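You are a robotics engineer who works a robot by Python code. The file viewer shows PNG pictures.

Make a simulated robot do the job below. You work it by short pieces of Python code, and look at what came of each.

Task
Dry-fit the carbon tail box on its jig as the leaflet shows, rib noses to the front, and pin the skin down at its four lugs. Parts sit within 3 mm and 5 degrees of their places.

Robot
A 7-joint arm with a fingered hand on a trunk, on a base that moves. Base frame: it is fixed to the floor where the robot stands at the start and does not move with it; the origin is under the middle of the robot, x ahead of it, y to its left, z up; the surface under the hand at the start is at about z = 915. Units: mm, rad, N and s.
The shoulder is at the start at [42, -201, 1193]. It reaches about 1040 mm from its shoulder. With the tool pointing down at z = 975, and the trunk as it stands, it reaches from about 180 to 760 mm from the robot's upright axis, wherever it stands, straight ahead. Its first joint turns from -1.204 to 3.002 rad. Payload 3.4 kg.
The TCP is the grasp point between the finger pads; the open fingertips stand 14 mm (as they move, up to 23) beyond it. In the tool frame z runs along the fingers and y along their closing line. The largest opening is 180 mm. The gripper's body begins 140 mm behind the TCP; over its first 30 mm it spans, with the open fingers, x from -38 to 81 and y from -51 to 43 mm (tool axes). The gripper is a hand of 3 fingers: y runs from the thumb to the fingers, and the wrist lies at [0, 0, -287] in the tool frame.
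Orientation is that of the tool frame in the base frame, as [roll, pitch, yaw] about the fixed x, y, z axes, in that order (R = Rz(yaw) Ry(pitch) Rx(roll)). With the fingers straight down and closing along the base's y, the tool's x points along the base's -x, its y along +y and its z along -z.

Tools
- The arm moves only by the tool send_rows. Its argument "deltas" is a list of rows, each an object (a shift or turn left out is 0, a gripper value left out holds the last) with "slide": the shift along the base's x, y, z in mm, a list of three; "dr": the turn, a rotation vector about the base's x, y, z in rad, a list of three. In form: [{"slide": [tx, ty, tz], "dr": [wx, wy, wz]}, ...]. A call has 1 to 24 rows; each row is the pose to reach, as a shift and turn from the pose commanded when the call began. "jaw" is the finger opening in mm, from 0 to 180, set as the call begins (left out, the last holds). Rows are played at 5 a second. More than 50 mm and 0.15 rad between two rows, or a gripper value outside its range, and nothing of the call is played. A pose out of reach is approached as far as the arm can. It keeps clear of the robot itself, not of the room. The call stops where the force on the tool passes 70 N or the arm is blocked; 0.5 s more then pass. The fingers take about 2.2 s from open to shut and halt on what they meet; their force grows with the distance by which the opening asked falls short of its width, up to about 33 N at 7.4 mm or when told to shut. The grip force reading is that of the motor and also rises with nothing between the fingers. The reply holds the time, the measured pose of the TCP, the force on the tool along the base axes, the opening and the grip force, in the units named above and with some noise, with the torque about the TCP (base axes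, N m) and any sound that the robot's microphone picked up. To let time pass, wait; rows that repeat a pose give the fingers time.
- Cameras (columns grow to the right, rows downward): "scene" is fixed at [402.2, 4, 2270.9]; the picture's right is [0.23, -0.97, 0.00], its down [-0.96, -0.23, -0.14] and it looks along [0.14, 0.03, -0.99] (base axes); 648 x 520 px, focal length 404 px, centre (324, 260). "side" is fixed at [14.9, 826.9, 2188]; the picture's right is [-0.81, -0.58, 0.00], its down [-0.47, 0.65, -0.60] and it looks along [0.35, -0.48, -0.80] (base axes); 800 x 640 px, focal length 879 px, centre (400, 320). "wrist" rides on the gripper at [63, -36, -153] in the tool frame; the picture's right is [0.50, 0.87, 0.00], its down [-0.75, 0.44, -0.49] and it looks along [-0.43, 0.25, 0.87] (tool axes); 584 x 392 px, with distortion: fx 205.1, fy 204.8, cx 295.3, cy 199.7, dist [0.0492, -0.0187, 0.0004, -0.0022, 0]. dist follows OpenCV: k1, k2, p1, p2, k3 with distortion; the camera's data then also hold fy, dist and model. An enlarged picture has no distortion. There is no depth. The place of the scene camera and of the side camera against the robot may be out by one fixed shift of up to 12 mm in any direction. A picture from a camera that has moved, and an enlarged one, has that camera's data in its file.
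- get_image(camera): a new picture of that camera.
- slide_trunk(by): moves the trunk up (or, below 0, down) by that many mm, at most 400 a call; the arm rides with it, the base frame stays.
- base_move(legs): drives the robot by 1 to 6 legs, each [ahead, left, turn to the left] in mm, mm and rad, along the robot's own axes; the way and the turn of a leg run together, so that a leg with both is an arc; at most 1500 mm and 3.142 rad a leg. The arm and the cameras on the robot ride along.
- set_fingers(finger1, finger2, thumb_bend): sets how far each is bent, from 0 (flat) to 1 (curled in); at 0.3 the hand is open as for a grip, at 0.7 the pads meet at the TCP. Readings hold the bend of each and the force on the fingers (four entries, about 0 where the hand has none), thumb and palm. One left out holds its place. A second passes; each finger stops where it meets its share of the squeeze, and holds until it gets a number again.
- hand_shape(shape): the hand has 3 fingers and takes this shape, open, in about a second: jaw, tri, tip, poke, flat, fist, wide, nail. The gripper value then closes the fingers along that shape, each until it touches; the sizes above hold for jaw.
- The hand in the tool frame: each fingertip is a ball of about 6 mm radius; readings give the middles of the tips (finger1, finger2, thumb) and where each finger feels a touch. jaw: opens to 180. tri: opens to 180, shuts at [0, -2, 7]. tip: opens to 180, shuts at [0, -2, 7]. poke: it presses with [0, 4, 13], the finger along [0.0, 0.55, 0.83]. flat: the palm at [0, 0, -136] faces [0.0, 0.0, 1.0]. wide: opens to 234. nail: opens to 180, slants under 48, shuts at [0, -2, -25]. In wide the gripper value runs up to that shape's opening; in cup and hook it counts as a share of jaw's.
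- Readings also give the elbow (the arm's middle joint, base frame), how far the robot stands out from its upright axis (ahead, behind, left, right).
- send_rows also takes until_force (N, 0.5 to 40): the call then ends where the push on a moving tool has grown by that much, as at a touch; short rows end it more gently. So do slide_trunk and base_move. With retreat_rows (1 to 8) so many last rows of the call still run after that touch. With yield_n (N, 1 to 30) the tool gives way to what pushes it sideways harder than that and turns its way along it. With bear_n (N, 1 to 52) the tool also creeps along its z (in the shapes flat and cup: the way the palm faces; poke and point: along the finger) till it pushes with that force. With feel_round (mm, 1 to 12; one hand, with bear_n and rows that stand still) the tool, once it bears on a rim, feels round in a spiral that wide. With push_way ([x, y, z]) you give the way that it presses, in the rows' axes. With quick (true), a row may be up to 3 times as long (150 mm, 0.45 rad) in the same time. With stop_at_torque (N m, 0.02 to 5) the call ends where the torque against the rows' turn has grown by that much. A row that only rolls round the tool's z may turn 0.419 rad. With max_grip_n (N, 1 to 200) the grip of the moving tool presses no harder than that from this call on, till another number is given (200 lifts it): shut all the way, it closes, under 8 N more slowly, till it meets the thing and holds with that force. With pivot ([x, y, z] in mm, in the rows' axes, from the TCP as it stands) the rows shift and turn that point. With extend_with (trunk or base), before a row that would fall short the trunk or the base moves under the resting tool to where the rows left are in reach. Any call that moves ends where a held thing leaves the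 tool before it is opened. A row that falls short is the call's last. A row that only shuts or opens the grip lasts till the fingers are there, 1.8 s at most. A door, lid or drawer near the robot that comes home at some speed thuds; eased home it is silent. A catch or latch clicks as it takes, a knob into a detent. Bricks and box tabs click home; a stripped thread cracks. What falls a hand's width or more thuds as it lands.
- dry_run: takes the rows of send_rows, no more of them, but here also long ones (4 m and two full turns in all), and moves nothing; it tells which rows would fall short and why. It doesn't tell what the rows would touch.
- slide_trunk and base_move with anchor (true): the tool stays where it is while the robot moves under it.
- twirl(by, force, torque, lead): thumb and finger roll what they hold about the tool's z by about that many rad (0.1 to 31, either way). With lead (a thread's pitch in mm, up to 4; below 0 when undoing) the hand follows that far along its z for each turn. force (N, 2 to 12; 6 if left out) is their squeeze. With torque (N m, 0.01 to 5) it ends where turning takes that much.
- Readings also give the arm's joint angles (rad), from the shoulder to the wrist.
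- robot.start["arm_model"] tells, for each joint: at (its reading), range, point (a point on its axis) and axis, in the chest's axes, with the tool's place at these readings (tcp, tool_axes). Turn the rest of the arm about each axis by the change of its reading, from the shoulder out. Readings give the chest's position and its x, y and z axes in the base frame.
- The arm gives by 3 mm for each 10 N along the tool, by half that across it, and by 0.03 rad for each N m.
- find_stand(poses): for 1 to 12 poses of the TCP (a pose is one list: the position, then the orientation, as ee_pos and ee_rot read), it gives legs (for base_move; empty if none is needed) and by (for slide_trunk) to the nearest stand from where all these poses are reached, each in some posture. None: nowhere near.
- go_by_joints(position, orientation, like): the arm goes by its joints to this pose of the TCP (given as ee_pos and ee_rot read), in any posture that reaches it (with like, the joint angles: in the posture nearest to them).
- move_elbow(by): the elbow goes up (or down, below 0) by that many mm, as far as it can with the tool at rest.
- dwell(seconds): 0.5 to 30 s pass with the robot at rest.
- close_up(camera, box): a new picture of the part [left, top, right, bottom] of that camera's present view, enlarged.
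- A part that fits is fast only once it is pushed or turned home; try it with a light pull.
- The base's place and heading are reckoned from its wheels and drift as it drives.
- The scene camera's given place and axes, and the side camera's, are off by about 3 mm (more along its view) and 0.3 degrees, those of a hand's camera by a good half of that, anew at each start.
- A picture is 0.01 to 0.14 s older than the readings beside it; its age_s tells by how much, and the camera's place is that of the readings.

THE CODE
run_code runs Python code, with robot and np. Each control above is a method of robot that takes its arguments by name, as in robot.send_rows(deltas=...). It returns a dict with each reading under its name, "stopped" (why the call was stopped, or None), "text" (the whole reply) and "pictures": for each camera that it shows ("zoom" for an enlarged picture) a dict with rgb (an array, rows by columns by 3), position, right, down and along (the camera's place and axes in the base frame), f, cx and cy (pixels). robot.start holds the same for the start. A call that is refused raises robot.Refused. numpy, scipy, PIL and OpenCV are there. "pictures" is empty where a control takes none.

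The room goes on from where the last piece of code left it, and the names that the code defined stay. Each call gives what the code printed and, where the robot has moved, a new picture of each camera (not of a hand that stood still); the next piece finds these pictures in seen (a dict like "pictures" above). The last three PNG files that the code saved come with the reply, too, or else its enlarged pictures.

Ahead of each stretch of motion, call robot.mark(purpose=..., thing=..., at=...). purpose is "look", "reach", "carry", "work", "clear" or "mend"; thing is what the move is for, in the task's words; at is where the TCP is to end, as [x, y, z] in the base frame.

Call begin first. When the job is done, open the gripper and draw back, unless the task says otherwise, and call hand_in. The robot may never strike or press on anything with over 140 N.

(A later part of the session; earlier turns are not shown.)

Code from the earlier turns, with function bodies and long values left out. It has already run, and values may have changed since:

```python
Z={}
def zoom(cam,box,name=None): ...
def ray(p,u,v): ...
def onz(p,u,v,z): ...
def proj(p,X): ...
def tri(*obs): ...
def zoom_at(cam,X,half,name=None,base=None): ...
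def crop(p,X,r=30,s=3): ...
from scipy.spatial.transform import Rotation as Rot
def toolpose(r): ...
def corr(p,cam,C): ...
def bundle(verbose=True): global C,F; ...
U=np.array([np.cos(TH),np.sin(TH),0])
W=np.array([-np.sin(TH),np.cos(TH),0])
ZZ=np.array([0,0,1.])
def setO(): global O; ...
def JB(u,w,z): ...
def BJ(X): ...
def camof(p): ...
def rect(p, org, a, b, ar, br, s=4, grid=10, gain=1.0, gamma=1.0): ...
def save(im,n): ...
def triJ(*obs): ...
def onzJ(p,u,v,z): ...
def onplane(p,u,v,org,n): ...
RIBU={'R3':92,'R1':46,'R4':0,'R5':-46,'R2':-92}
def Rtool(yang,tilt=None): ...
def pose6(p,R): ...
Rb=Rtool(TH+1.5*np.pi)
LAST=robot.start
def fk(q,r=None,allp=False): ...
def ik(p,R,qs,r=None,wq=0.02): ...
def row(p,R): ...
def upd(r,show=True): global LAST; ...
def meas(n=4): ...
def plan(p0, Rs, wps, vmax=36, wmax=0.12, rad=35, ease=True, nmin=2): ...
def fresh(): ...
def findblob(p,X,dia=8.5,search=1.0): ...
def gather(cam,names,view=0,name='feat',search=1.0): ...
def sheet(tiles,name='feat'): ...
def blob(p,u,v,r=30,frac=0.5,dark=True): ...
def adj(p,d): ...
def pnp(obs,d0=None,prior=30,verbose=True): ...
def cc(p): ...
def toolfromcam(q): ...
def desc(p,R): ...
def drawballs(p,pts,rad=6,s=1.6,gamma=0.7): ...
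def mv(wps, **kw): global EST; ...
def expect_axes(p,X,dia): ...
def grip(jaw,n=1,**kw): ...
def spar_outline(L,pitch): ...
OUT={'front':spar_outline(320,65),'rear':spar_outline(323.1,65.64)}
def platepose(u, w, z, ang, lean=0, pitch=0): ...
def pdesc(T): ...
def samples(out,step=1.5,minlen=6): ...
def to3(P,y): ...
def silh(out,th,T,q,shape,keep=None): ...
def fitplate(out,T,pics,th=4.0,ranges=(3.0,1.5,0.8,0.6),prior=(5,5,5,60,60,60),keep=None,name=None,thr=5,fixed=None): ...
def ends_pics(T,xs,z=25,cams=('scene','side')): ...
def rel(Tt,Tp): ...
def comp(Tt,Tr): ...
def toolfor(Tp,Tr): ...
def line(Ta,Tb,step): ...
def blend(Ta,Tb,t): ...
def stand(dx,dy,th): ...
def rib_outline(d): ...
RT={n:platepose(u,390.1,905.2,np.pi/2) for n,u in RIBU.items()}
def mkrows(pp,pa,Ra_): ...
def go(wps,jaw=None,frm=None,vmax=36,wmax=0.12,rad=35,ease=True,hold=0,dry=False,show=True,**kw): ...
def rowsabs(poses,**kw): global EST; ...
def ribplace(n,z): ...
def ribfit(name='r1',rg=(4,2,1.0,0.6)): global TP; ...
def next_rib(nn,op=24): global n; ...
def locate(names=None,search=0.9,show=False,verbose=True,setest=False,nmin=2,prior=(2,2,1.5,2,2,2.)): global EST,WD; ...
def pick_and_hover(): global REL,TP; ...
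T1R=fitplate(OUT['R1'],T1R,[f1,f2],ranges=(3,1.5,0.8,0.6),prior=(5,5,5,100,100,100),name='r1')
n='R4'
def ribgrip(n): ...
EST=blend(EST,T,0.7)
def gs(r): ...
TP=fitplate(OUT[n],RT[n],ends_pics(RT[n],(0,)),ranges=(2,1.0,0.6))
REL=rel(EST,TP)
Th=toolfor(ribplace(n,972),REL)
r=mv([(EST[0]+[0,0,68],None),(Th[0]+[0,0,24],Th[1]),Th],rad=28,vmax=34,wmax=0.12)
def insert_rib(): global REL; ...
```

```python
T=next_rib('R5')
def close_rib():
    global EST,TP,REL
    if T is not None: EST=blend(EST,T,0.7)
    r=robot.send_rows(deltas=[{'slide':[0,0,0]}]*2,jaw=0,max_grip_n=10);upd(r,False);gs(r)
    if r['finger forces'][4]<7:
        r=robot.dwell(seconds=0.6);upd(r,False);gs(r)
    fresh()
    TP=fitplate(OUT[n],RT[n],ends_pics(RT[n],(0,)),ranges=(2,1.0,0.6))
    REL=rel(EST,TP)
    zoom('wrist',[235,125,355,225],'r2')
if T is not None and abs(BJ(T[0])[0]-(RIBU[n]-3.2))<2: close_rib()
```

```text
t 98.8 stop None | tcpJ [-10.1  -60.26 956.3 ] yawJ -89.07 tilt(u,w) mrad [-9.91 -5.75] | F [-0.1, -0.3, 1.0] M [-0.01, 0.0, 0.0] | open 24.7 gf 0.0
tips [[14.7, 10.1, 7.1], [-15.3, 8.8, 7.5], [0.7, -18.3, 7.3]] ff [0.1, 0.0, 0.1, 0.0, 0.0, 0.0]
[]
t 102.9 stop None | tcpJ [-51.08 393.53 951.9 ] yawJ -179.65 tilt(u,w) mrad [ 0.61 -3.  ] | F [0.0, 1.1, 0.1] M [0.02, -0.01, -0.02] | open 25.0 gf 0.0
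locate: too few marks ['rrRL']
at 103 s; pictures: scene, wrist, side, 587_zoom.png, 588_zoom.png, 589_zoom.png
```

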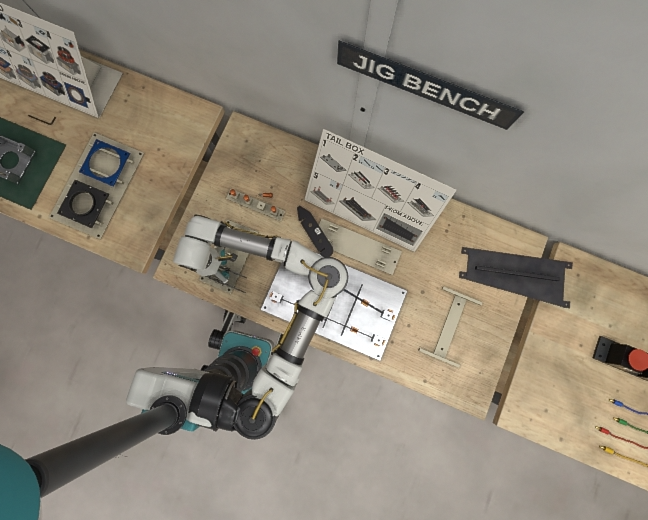

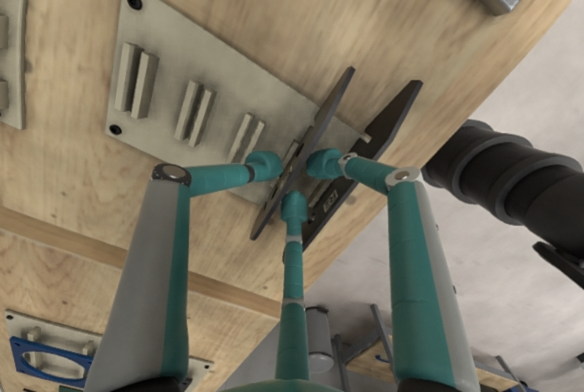

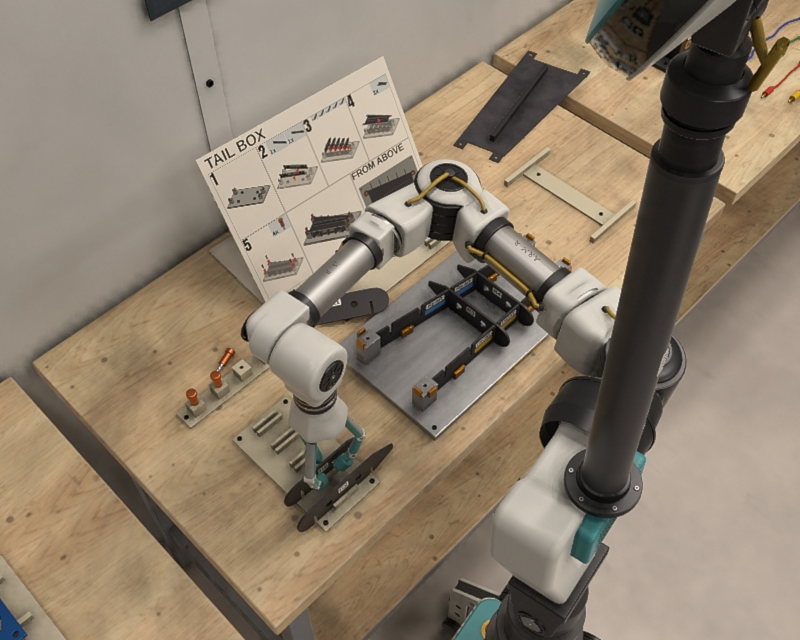

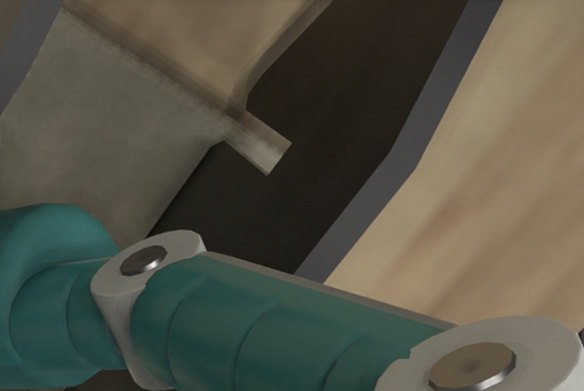

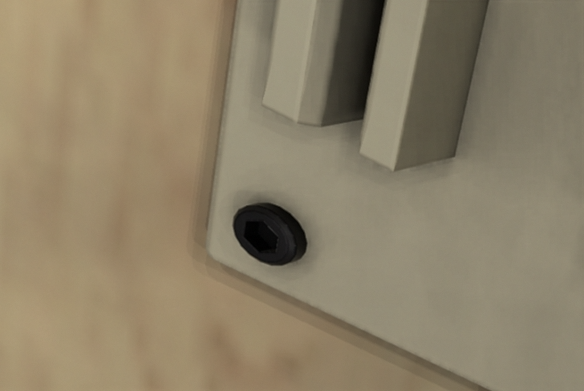

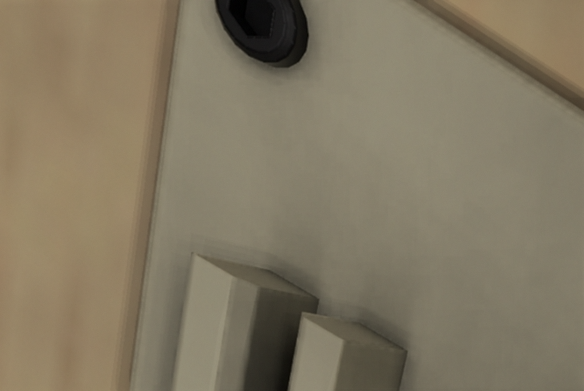

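```python
close_rib()
def even(r):
    t=np.array(r['fingertips']);return r['finger forces'][4]>7 and abs(t[0,0]+t[1,0])<2.5 and abs(t[0,1]-t[1,1])<2 and 9.5<(t[0,1]+t[1,1])/2-t[2,1]<14
def carry_rib(bias=(0.5,1.0,-1.3)):
    Th=toolfor(ribplace(n,972),REL);print(desc(*Th))
    robot.mark(purpose='carry',thing='rib '+n,at=[float(v) for v in Th[0]-[0,0,58]])
    r=mv([(EST[0]+[0,0,92],None),(Th[0]+[0,0,24],Th[1]),Th],rad=28,vmax=34,wmax=0.12);gs(r)
    ribfit(rg=(7,3,1.5,0.8,0.6))
if even(LAST): carry_rib()
else: print('uneven')
```

```text
t 104.6 open 2.1 gf 9.7 tips [[4.4, 2.6, 7.6], [-4.1, 3.3, 6.9], [-0.1, -8.2, 6.9]] ff [0.0, 9.8, 0.0, 0.1, 9.6, 0.1] touch [None, [-2.4, 0.8, 7.3], [0.2, -5.7, 7.2]] F [-0.3, 0.0, -0.6]
J [-46.28 390.29 905.11] ang 90.04  lean -1.17 pitch -0.04 deg n [132, 140] med 0.35 sd [0.26 0.2  0.45 2.59 5.94 2.15]
J [ -14.86 -131.68 1015.94] yaw -89.93 tilt [  0.7  -20.34]
t 109.4 stop None | tcpJ [ -12.89 -125.7  1016.8 ] yawJ -89.70 tilt(u,w) mrad [  5.1  -19.56] | F [0.4, 0.3, -0.3] M [0.0, 0.02, 0.0] | open 2.3 gf 10.0
t 109.4 open 2.3 gf 10.0 tips [[4.4, 2.6, 7.6], [-4.1, 3.3, 6.9], [-0.2, -7.8, 7.6]] ff [0.0, 0.1, 0.0, 0.1, 9.8, 0.0] touch [None, None, [-0.1, -5.3, 6.7]] F [0.4, 0.3, -0.3]
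expect J [ -19.13 -129.65  972.  ] ang -179.89  lean -0.00 pitch -0.00 deg
J [ -18.3  -130.55  971.87] ang -179.44  lean 1.51 pitch -0.31 deg n [140, 138, 190, 190] med 0.35 sd [0.08 0.09 0.13 1.87 1.97 0.94]
at 109 s; pictures: scene, wrist, side, r2.png, r1.png
```

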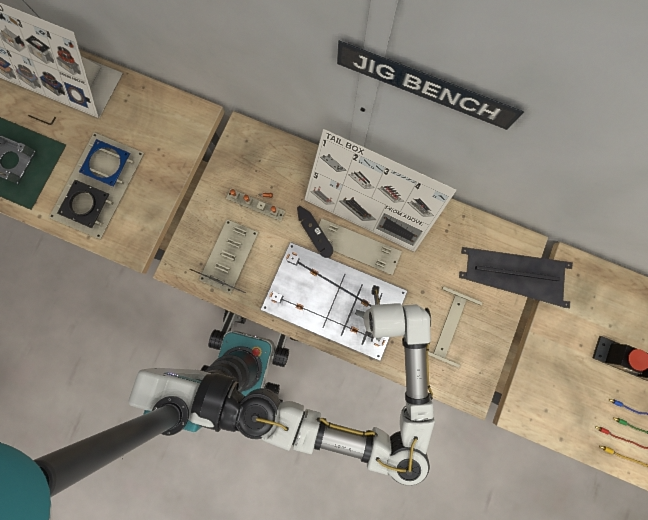

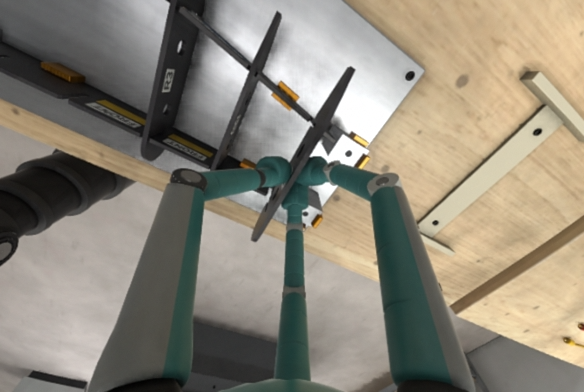

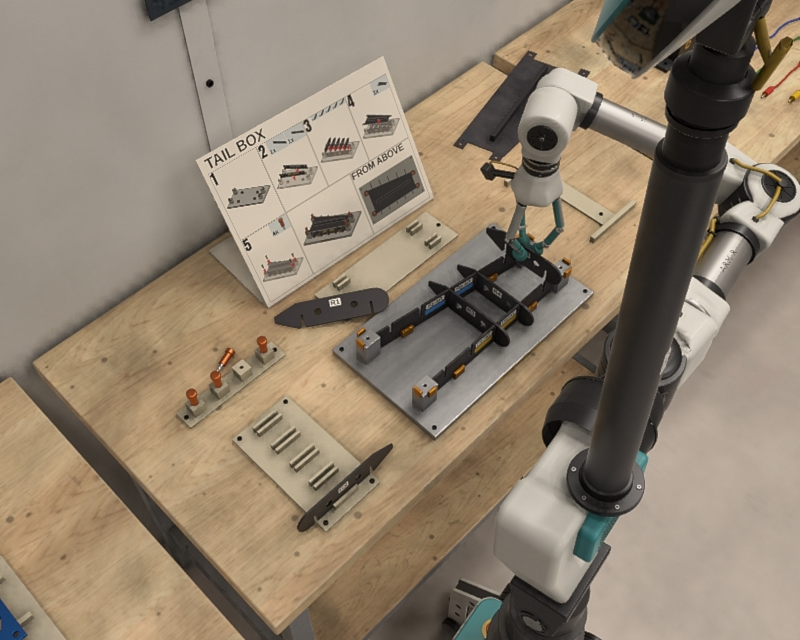

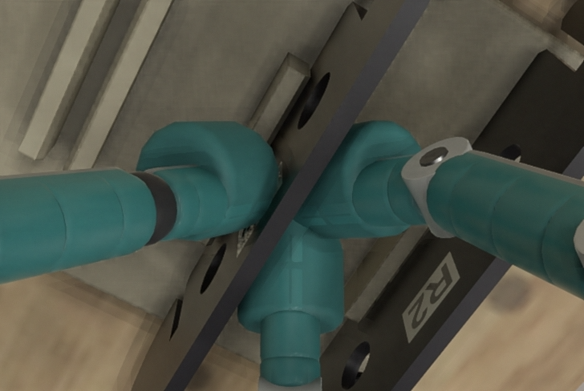

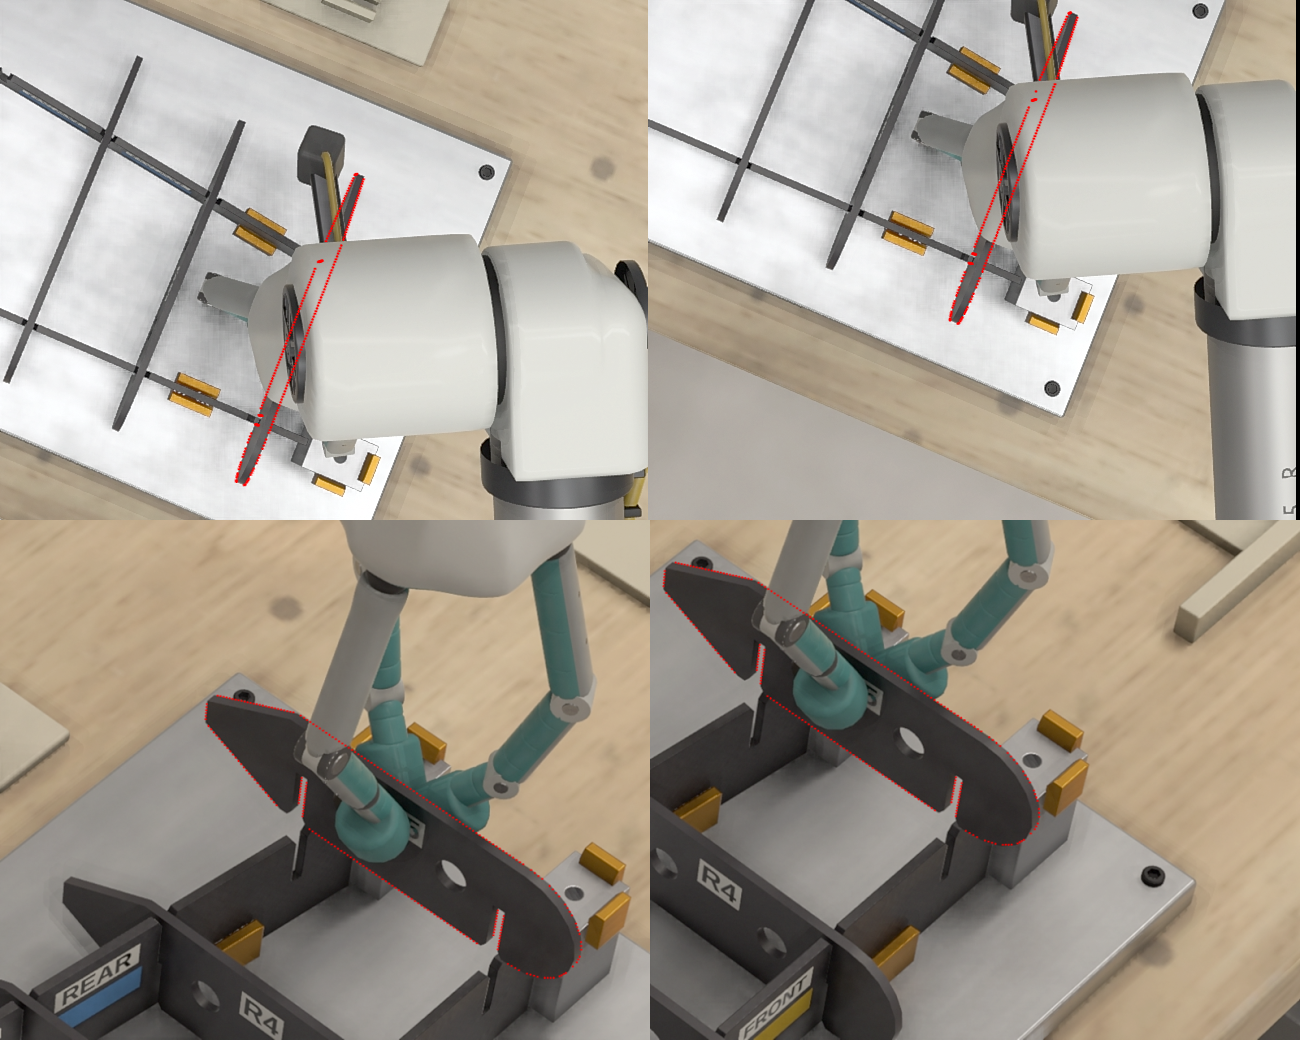

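```python
def insert_rib(gain=0.75):
    global REL
    REL=blend(REL,rel(EST,TP),gain)
    T1=toolfor(ribplace(n,967),REL);T2=toolfor(ribplace(n,943),REL)
    r=rowsabs(line(EST,T1,3.5)+line(T1,T2,4.8),until_force=3)
    ribfit(name=None)
    e=rel(ribplace(n,943),TP);ang=np.degrees(Rot.from_matrix(e[1]).magnitude())
    if r['stopped'] or np.abs(e[0][:2]).max()>1.3 or abs(e[0][2])>2 or ang>1.5:
        print('not in line',e[0],ang);ribfit();return False
    REL=blend(REL,rel(EST,TP),0.5)
    T1=toolfor(ribplace(n,940),REL);T2=toolfor(ribplace(n,912.5),REL)
    r=rowsabs([T1]+line(T1,T2,4.5),until_force=6);gs(r)
    ribfit();return True
insert_rib()
```

```text
t 111.3 stop None | tcpJ [ -14.15 -124.79  987.3 ] yawJ -89.70 tilt(u,w) mrad [1.99 2.6 ] | F [0.6, -0.2, 0.4] M [-0.02, 0.03, 0.01] | open 2.3 gf 10.3
expect J [ -19.13 -129.65  943.  ] ang -179.89  lean -0.00 pitch 0.00 deg
J [ -19.36 -128.92  943.07] ang -179.41  lean 0.27 pitch -0.29 deg n [140, 141, 174, 174] med 0.26 sd [0.09 0.09 0.13 1.78 1.94 1.05]
t 113.3 stop None | tcpJ [ -14.27 -125.92  959.2 ] yawJ -90.27 tilt(u,w) mrad [10.04  7.55] | F [0.1, -0.6, 3.6] M [0.02, 0.0, -0.02] | open 2.1 gf 10.1
t 113.3 open 2.1 gf 10.1 tips [[4.4, 2.6, 7.6], [-2.9, 3.9, 6.3], [-0.2, -7.8, 7.6]] ff [0.1, 0.1, 0.0, 0.0, 10.0, 0.0] touch [None, None, [0.2, -5.1, 7.0]] F [0.1, -0.6, 3.6]
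expect J [ -19.13 -129.65  912.5 ] ang -179.89  lean -0.00 pitch -0.00 deg
J [ -19.47 -129.03  914.53] ang 179.92  lean 0.18 pitch -0.05 deg n [135, 131, 146, 148] med 0.28 sd [0.1  0.09 0.14 1.93 2.08 1.04]
at 113 s; pictures: scene, wrist, side, r1.png
```

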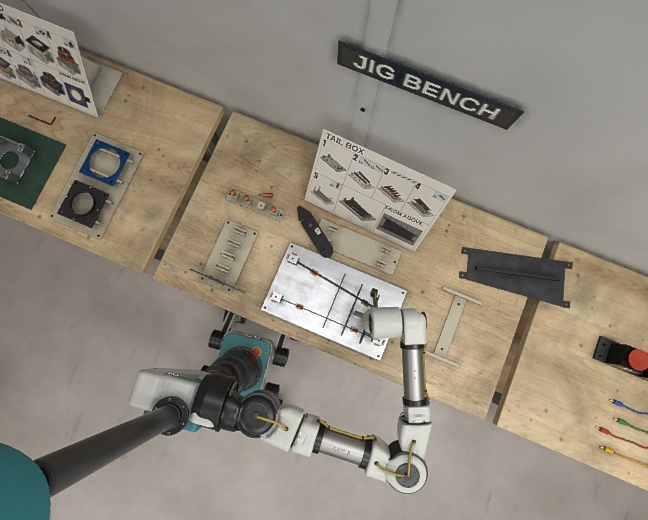

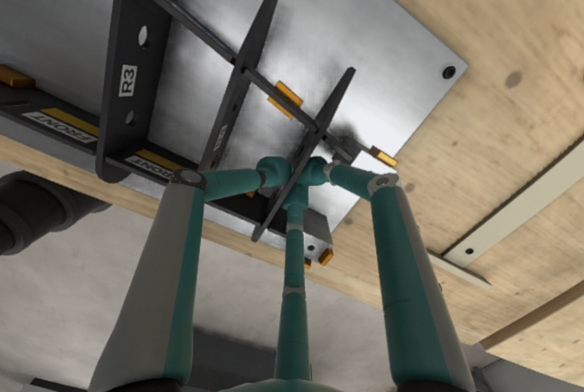

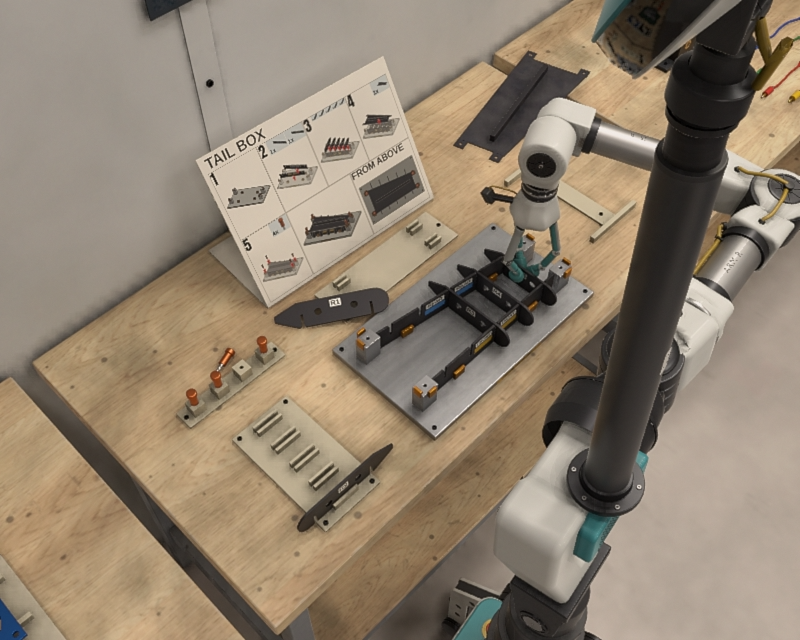

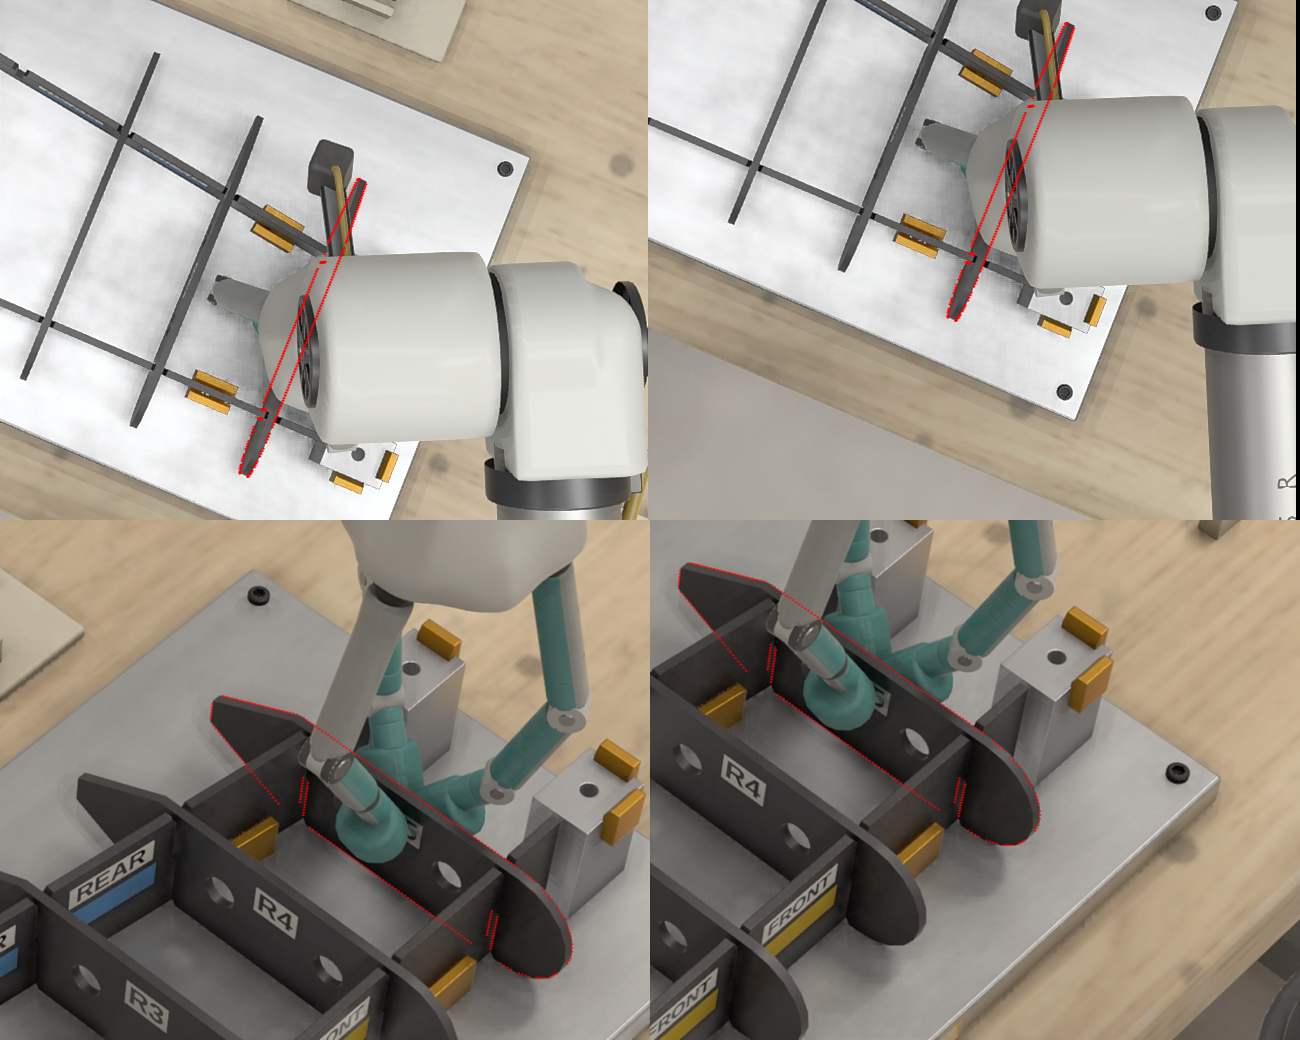

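```python
Tv=(JB(206.31,-26.84,1004.07),toolfromcam(cc(Z['hW']))[1])
for nm,ob in(('DIP',((Z['hA'],486,343),(Z['hW'],424,122))),('PIP',((Z['hA'],537,224),(Z['hW'],577,177)))):
    X,e=tri(*[(cc(p),u,v) for p,u,v in ob]);x=Tv[1].T@(X-Tv[0]);print(nm,x,e,'radial',x[:2]@[0.866,0.5],'lateral',x[:2]@[-0.5,0.866])
fresh()
l1=zoom('side',[185,135,345,320],'l1');l2=zoom('scene',[295,120,465,256],'l2')
```

```text
DIP [ 40.42  20.37 -11.81] [0.9, 0.9] radial 45.1912828204959 lateral -2.565405287439002
PIP [ 52.86  29.07 -61.54] [0.37, 0.37] radial 60.31383977757729 lateral -1.258474557258679
at 113 s; pictures: l1.png, l2.png
```

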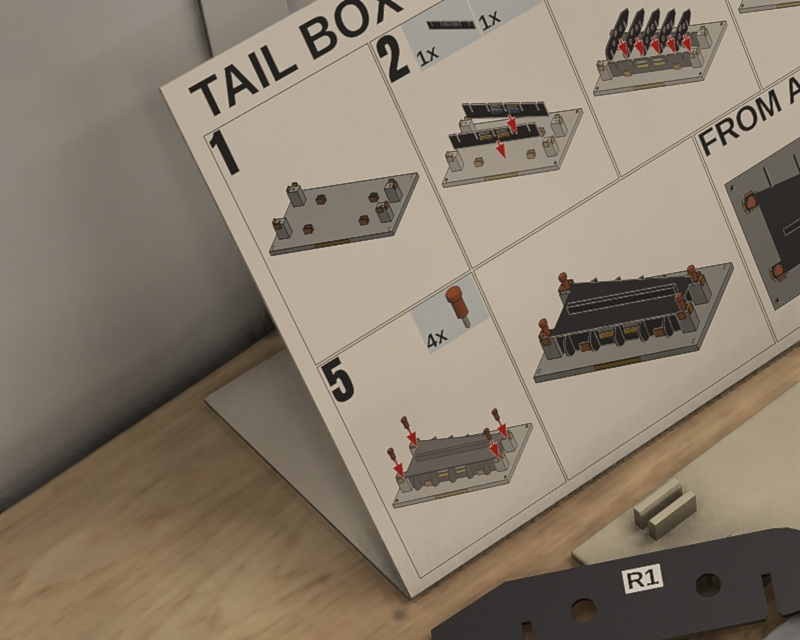

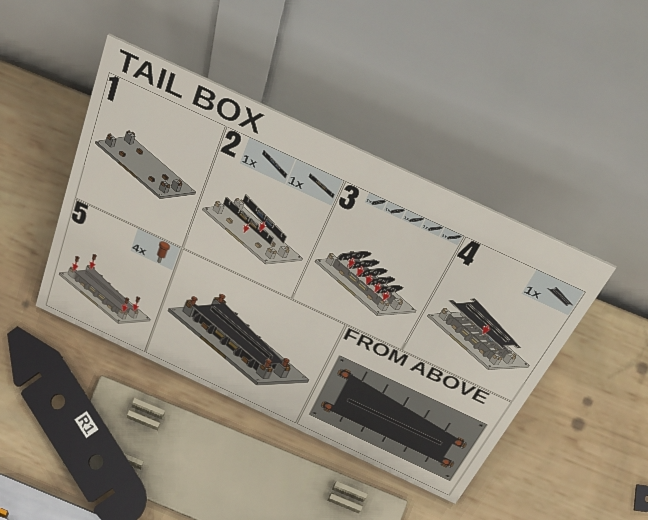

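```python
print('leaflet',triJ((l2,108,34),(l1,160,89)),triJ((l2,36,306),(l1,413,598)),onzJ(l2,456,502,901))
f1=zoom('side',[265,255,400,363]);f2=zoom('scene',[285,198,353,253]);f2b=zoom('scene',[292,210,360,265])
T1R=fitplate(OUT['R1'],T1R,[f1,f2,f2b],ranges=(1.5,0.8,0.6),prior=(5,5,5,100,100,100))
Xr,Yr,Zr=T1R[1].T
Rw=np.c_[np.cross(Zr,Yr),Zr,Yr]
print(np.linalg.det(Rw),np.c_[U,W,ZZ].T@Rw)
pw_=T1R[0]+Xr*(-1)+Zr*(25+11)-Yr*7.0
Tw=(pw_,Rw);print(desc(*Tw))
for r_ in(49,41):
    print([BJ(Tw[0]+Rw@t) for t in([r_*.866,r_/2,7],[-r_*.866,r_/2,7],[0,-r_,7])])
RELW=rel(Tw,T1R)
Rflat=np.c_[-U,-ZZ,-W]
Tflat=(JB(-1+14,156,966.5),Rflat)
Tl=toolfor(Tflat,RELW);print(desc(*Tl))
def Rtilt(g): return Rot.from_rotvec(U*np.radians(g)).as_matrix()@Rb
print('tilt check',np.c_[U,W,ZZ].T@Rtilt(50)[:,2])
qn=np.array(LAST['joint angles'])
q=qn
for nm,(p,R) in(('pick',Tw),('lay',Tl),('scoop',(JB(17,112,965),Rtilt(50))),('up',(JB(17,120,990),Rtilt(45))),('vert',(JB(3,127,1016),Rb))):
    q,e=ik(p,R,q);print(nm,q,round(e,2),BJ(fk(q,allp=True)[3]))
print(robot.dry_run(deltas=mkrows([(EST[0]+[0,0,70],EST[1]),(Tw[0]-50*Rw[:,2],Rw),Tw,(Tw[0]+[0,0,90],Rw),Tl,(JB(17,112,965),Rtilt(50)),(JB(3,127,1016),Rb)],*EST))['text'])
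```

```text
leaflet (array([ 431.99,  221.52, 1162.96]), [0.21, 0.21]) (array([280.81, 229.08, 903.82]), [0.14, 0.14]) [ 261.12 -190.39  901.  ]
J [165.41 161.42 909.04] ang -125.92  lean -74.14 pitch -6.41 deg n [251, 305, 282] med 0.47 sd [0.06 0.19 0.04 5.39 0.63 1.72]
0.9999999999999998 [[ 0.58  0.8   0.14]
 [ 0.8  -0.55 -0.23]
 [-0.11  0.25 -0.96]]
J [193.83 144.25 924.65] yaw -34.26 tilt [ 139.91 -234.71]
[array([239.15, 163.4 , 919.29]), array([189.68,  95.1 , 928.76]), array([155.59, 169.32, 905.69])]
[array([231.91, 160.  , 919.06]), array([190.51, 102.85, 926.99]), array([161.99, 164.95, 907.69])]
J [ 14.  120.  973.5] yaw -90.00 tilt [0. 0.]
tilt check [ 0.    0.77 -0.64]
pick [ 1.64  0.72 -1.52  1.56 -1.82  1.74 -1.57] 0.0 [ -14.55 -103.45 1199.28]
lay [ 1.67  1.08 -1.43  2.07 -1.48  1.71 -0.43] 0.0 [-101.69 -213.62 1208.01]
scoop [ 1.5   1.61 -1.7   1.99 -0.79  0.99 -1.41] 0.0 [-281.95 -302.16 1190.13]
up [ 1.56  1.58 -1.63  2.02 -0.9   1.07 -1.21] 0.0 [-268.67 -299.37 1192.6 ]
vert [ 1.98  1.07 -1.69  2.07 -1.34  1.66 -0.41] 0.0 [-107.24 -210.67 1265.93]
every row is in reach
fingertips at the last pose, as now bent (base frame): [[495.0, 115.0, 1010.0], [488.0, 116.0, 1010.0], [492.0, 126.0, 1010.0]]
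at 113 s; pictures: scene, wrist, side, 629_zoom.png, 630_zoom.png, 631_zoom.png
```

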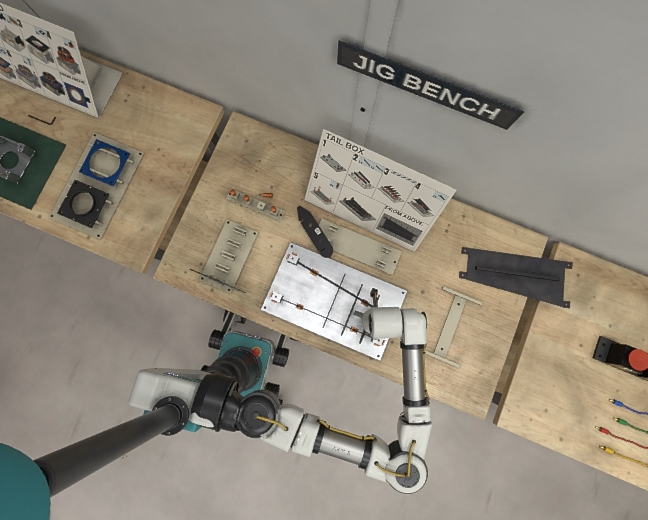

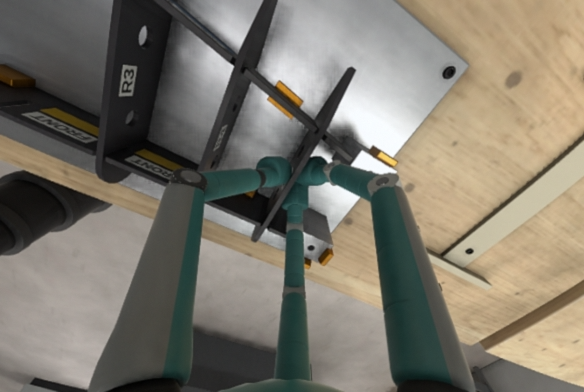

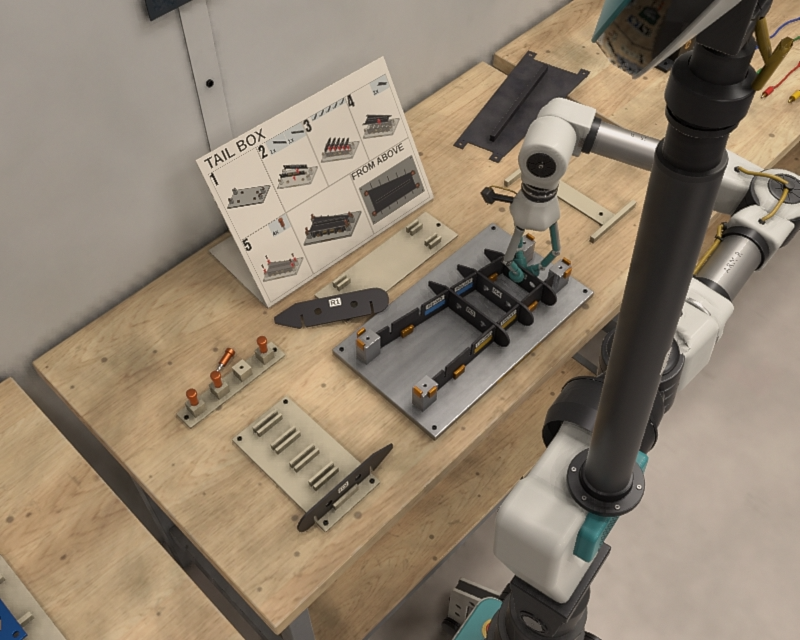

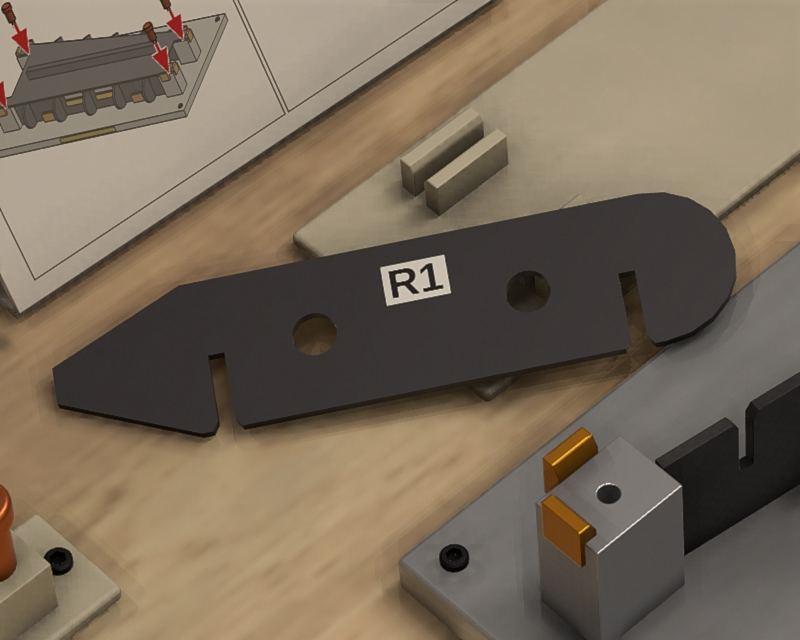

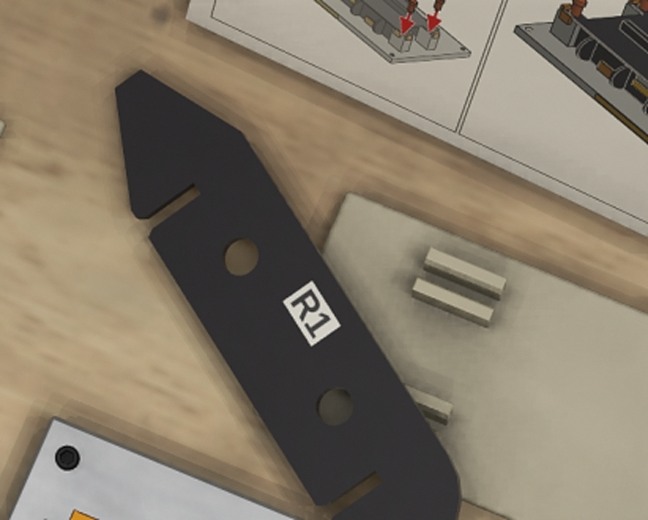

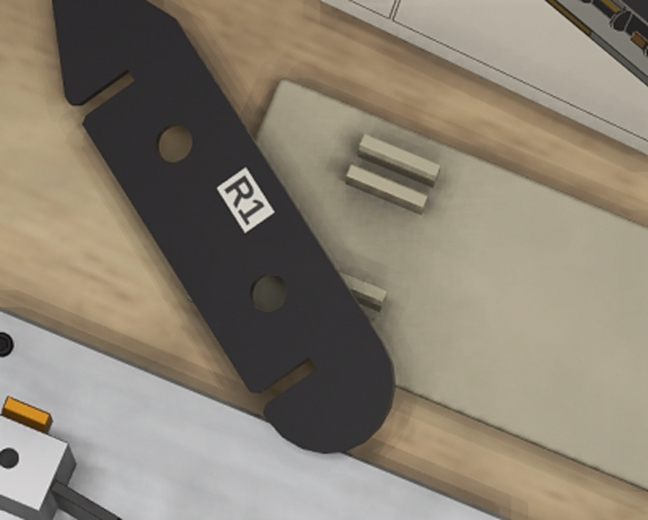

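```python
robot.mark(purpose='clear',thing='rib R5',at=[float(v) for v in EST[0]+[0,0,55]])
grip(17)
r=mv([(EST[0]+[0,0,55],None)],vmax=24,show=False)
robot.mark(purpose='mend',thing='rib R1',at=[float(v) for v in Tw[0]])
hov=Tw[0]-35*Rw[:,2]
r=mv([(Tw[0]-105*Rw[:,2],Rw),(hov,Rw)],jaw=84,rad=35,vmax=34);gs(r)
T=locate(show=True)
```

```text
t 115.2 stop None | tcpJ [ -13.52 -126.2   958.1 ] yawJ -90.27 tilt(u,w) mrad [10.04  7.55] | F [-0.4, 0.4, 0.3] M [0.0, 0.01, 0.01] | open 16.8 gf 0.0
tips [[12.9, 7.8, 8.0], [-11.3, 7.4, 6.9], [0.0, -15.6, 7.3]] ff [0.0, 0.0, 0.1, 0.0, 0.0, 0.1]
[]
t 120.1 stop None | tcpJ [187.48 158.49 958.8 ] yawJ -34.03 tilt(u,w) mrad [ 133.49 -227.84] | F [1.0, -0.1, -0.5] M [0.0, 0.01, -0.02] | open 83.5 gf 0.0
t 120.1 open 83.5 gf 0.0 tips [[41.6, 23.8, 8.3], [-42.2, 24.1, 7.0], [0.2, -48.2, 7.1]] ff [0.0, 0.1, 0.1, 0.1, 0.0, 0.0] touch None F [1.0, -0.1, -0.5]
d [ 0.15 -9.61  0.51 -1.75  1.72 -5.4 ] sd [0.55 0.36 0.83 1.77 1.82 1.02] 
  res {'jsRL': (0.4, -0.1), 'jsRR': (0.1, 0.3), 'srR': (-0.1, -0.1)}
est   J [188.93 152.46 958.31] yaw -34.26 tilt [ 139.91 -234.71]
read  J [187.48 158.49 958.8 ] yaw -34.03 tilt [ 133.49 -227.84]
pnp   J [187.93 151.22 958.38] yaw -34.37 tilt [ 132.77 -228.04]
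at 120 s; pictures: scene, wrist, side, feat.png
```

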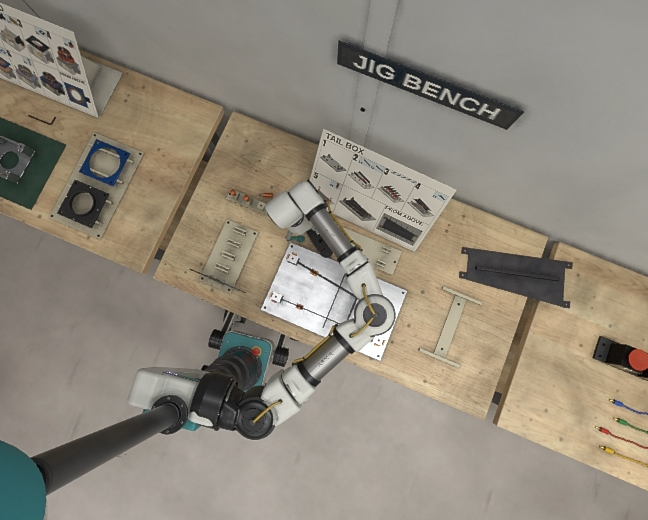

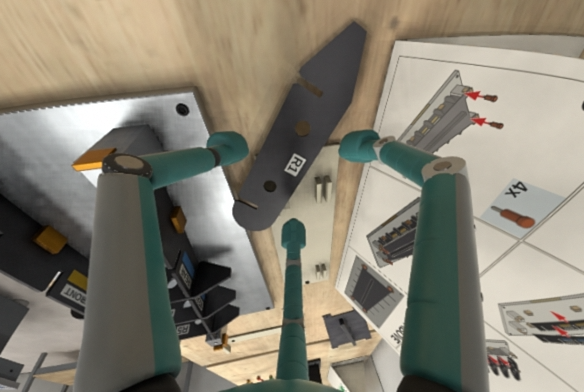

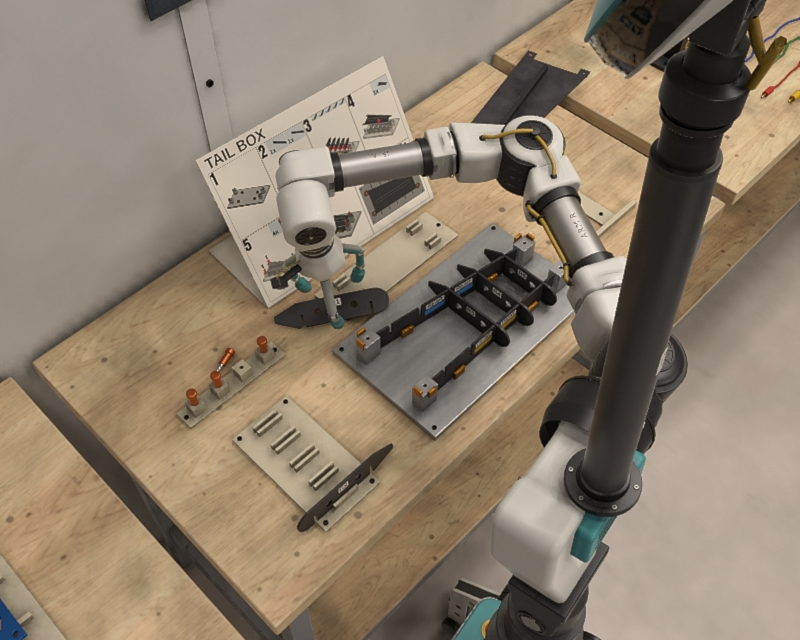

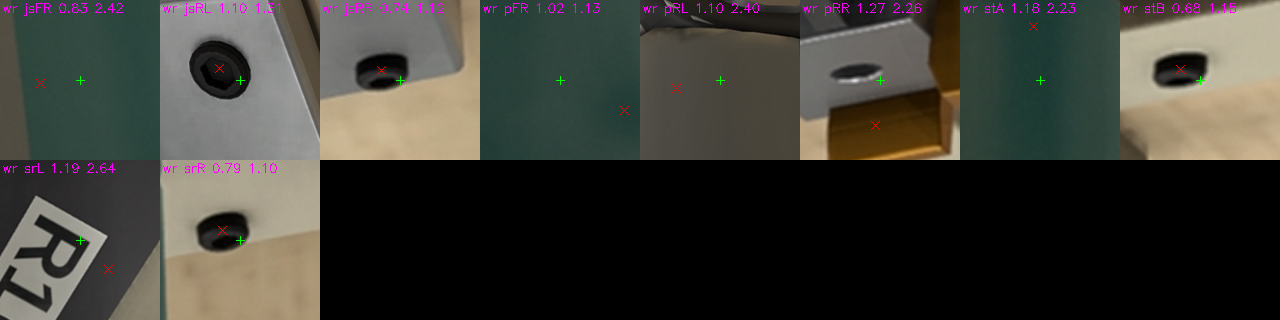

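```python
EST=blend(EST,T,0.85)
Ta=(Tw[0]-12*Rw[:,2],Rw)
r=rowsabs(line(EST,Ta,5)+line(Ta,Tw,2.5),until_force=2.5);gs(r)
T=locate()
fresh()
if T is not None:
    tips=np.array(r['fingertips'])@T[1].T+T[0]
    print('tips in rib frame',(tips-T1R[0])@T1R[1]);print([BJ(t) for t in tips])
zoom('side',[270,255,390,351],'r1');zoom('wrist',[195,110,395,260],'r2');
```

```text
t 123.0 stop stopped in row 10: the force on the tool changed by as much as was asked; the commanded pose now lies on the row's line, as far along as the tool got | tcpJ [194.87 153.38 926.1 ] yawJ -34.05 tilt(u,w) mrad [ 140.74 -235.65] | F [0.7, 0.1, 1.1] M [0.03, 0.04, -0.02] | open 83.2 gf 0.0
t 123.0 open 83.2 gf 0.0 tips [[41.6, 23.8, 8.3], [-42.2, 24.1, 7.0], [0.2, -48.2, 7.1]] ff [0.0, 0.1, 0.1, 0.0, 1.1, 0.0] touch [None, None, [3.8, -50.5, 14.4]] F [0.7, 0.1, 1.1]
d [  0.32 -10.65   0.58  -1.37   1.58  -5.32] sd [0.61 0.41 0.59 1.93 1.96 1.91] 
  res {'jsRL': (0.5, -0.1), 'pRL': (-0.1, 0.3)}
est   J [195.47 146.3  925.67] yaw -34.37 tilt [ 141.09 -236.85]
read  J [194.87 153.38 926.1 ] yaw -34.05 tilt [ 140.74 -235.65]
pnp   J [194.34 144.07 924.85] yaw -34.41 tilt [ 139.15 -237.65]
tips in rib frame [[-42.65   1.31  60.48]
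 [ 41.15  -0.24  60.55]
 [ -1.45   0.07 -11.63]]
[array([238.86, 162.47, 918.11]), array([189.85,  95.35, 928.96]), array([156.96, 168.92, 905.91])]
at 123 s; pictures: scene, wrist, side, r1.png, r2.png
```

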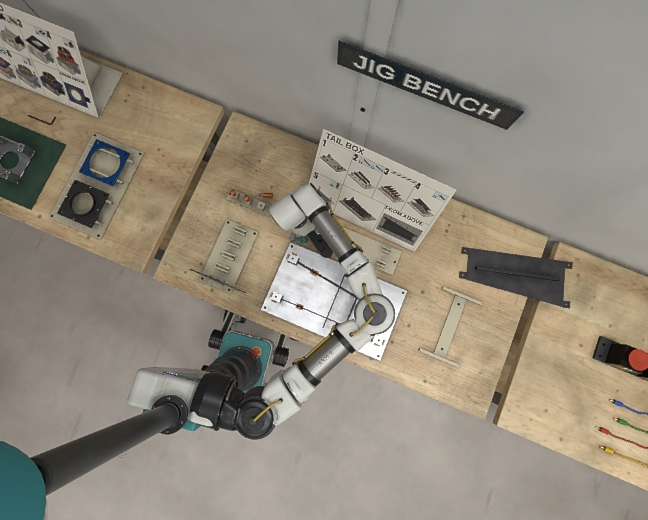

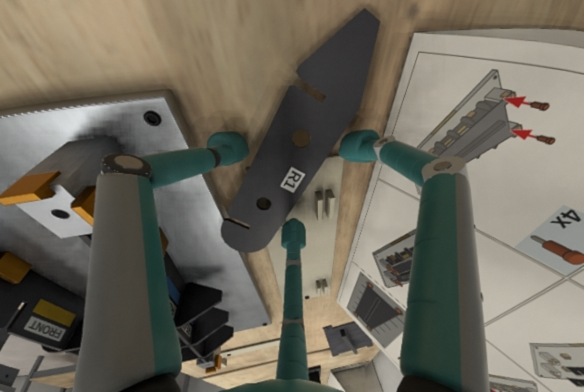

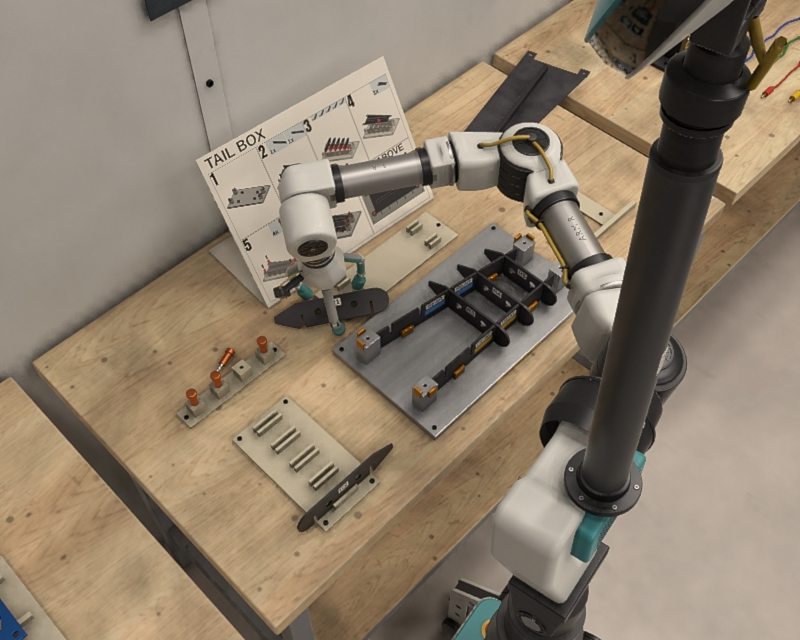

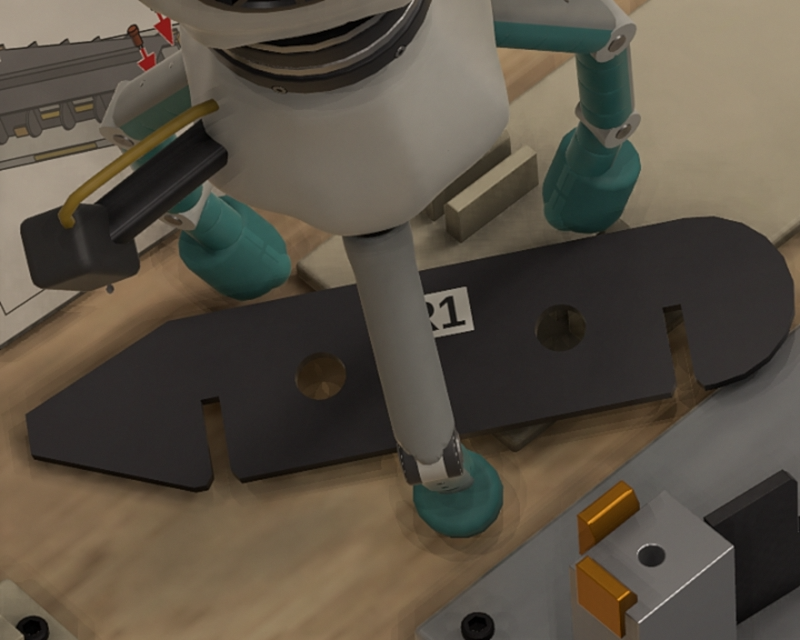

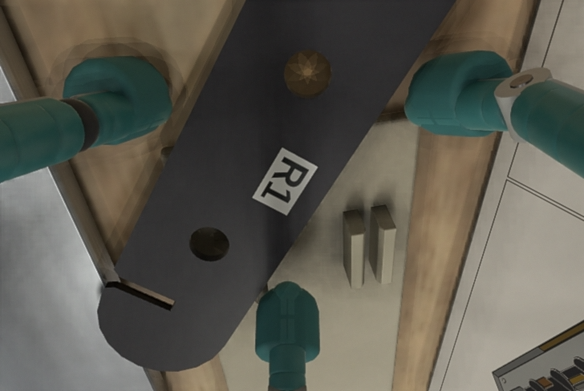

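```python
EST=blend(EST,T,0.8)
r=robot.send_rows(deltas=[{'slide':[0,0,0]}]*3,jaw=0,max_grip_n=7.5);upd(r,False);gs(r)
r=robot.dwell(seconds=0.5);upd(r,False);gs(r)
fresh()
f1=zoom('side',[265,255,400,363]);f2=zoom('scene',[292,205,360,260])
T1R=fitplate(OUT['R1'],T1R,[f1,f2],ranges=(4,2,0.8,0.6),prior=(5,5,5,150,150,150),name='r1')
tips=np.array(r['fingertips'])@EST[1].T+EST[0]
print('tips in rib frame',(tips-T1R[0])@T1R[1])
zoom('wrist',[195,110,395,260],'r2');
```

```text
t 124.6 open 65.9 gf 0.0 tips [[27.6, 17.5, 8.2], [-33.6, 19.8, 7.8], [0.2, -43.5, 7.0]] ff [1.5, 0.0, 0.0, 0.0, 1.4, 0.1] touch [[28.2, 12.0, 8.5], None, [0.0, -38.7, 7.1]] F [0.0, -0.1, 0.0]
t 125.1 open 64.8 gf 0.0 tips [[26.1, 16.2, 8.3], [-33.6, 19.8, 7.8], [-0.2, -45.0, 7.9]] ff [1.7, 0.0, 0.0, 0.1, 1.7, 0.0] touch [[25.9, 10.7, 8.3], None, [0.0, -40.1, 8.0]] F [0.6, -0.5, 1.2]
J [161.9  161.69 908.61] ang -128.13  lean -74.84 pitch -6.11 deg n [227, 96] med 0.23 sd [0.12 0.26 0.08 5.55 2.03 4.5 ]
tips in rib frame [[-31.55   0.18  54.72]
 [ 27.98  -0.28  60.45]
 [ -3.08   0.85  -5.5 ]]
at 125 s; pictures: scene, wrist, side, r1.png, r2.png
```

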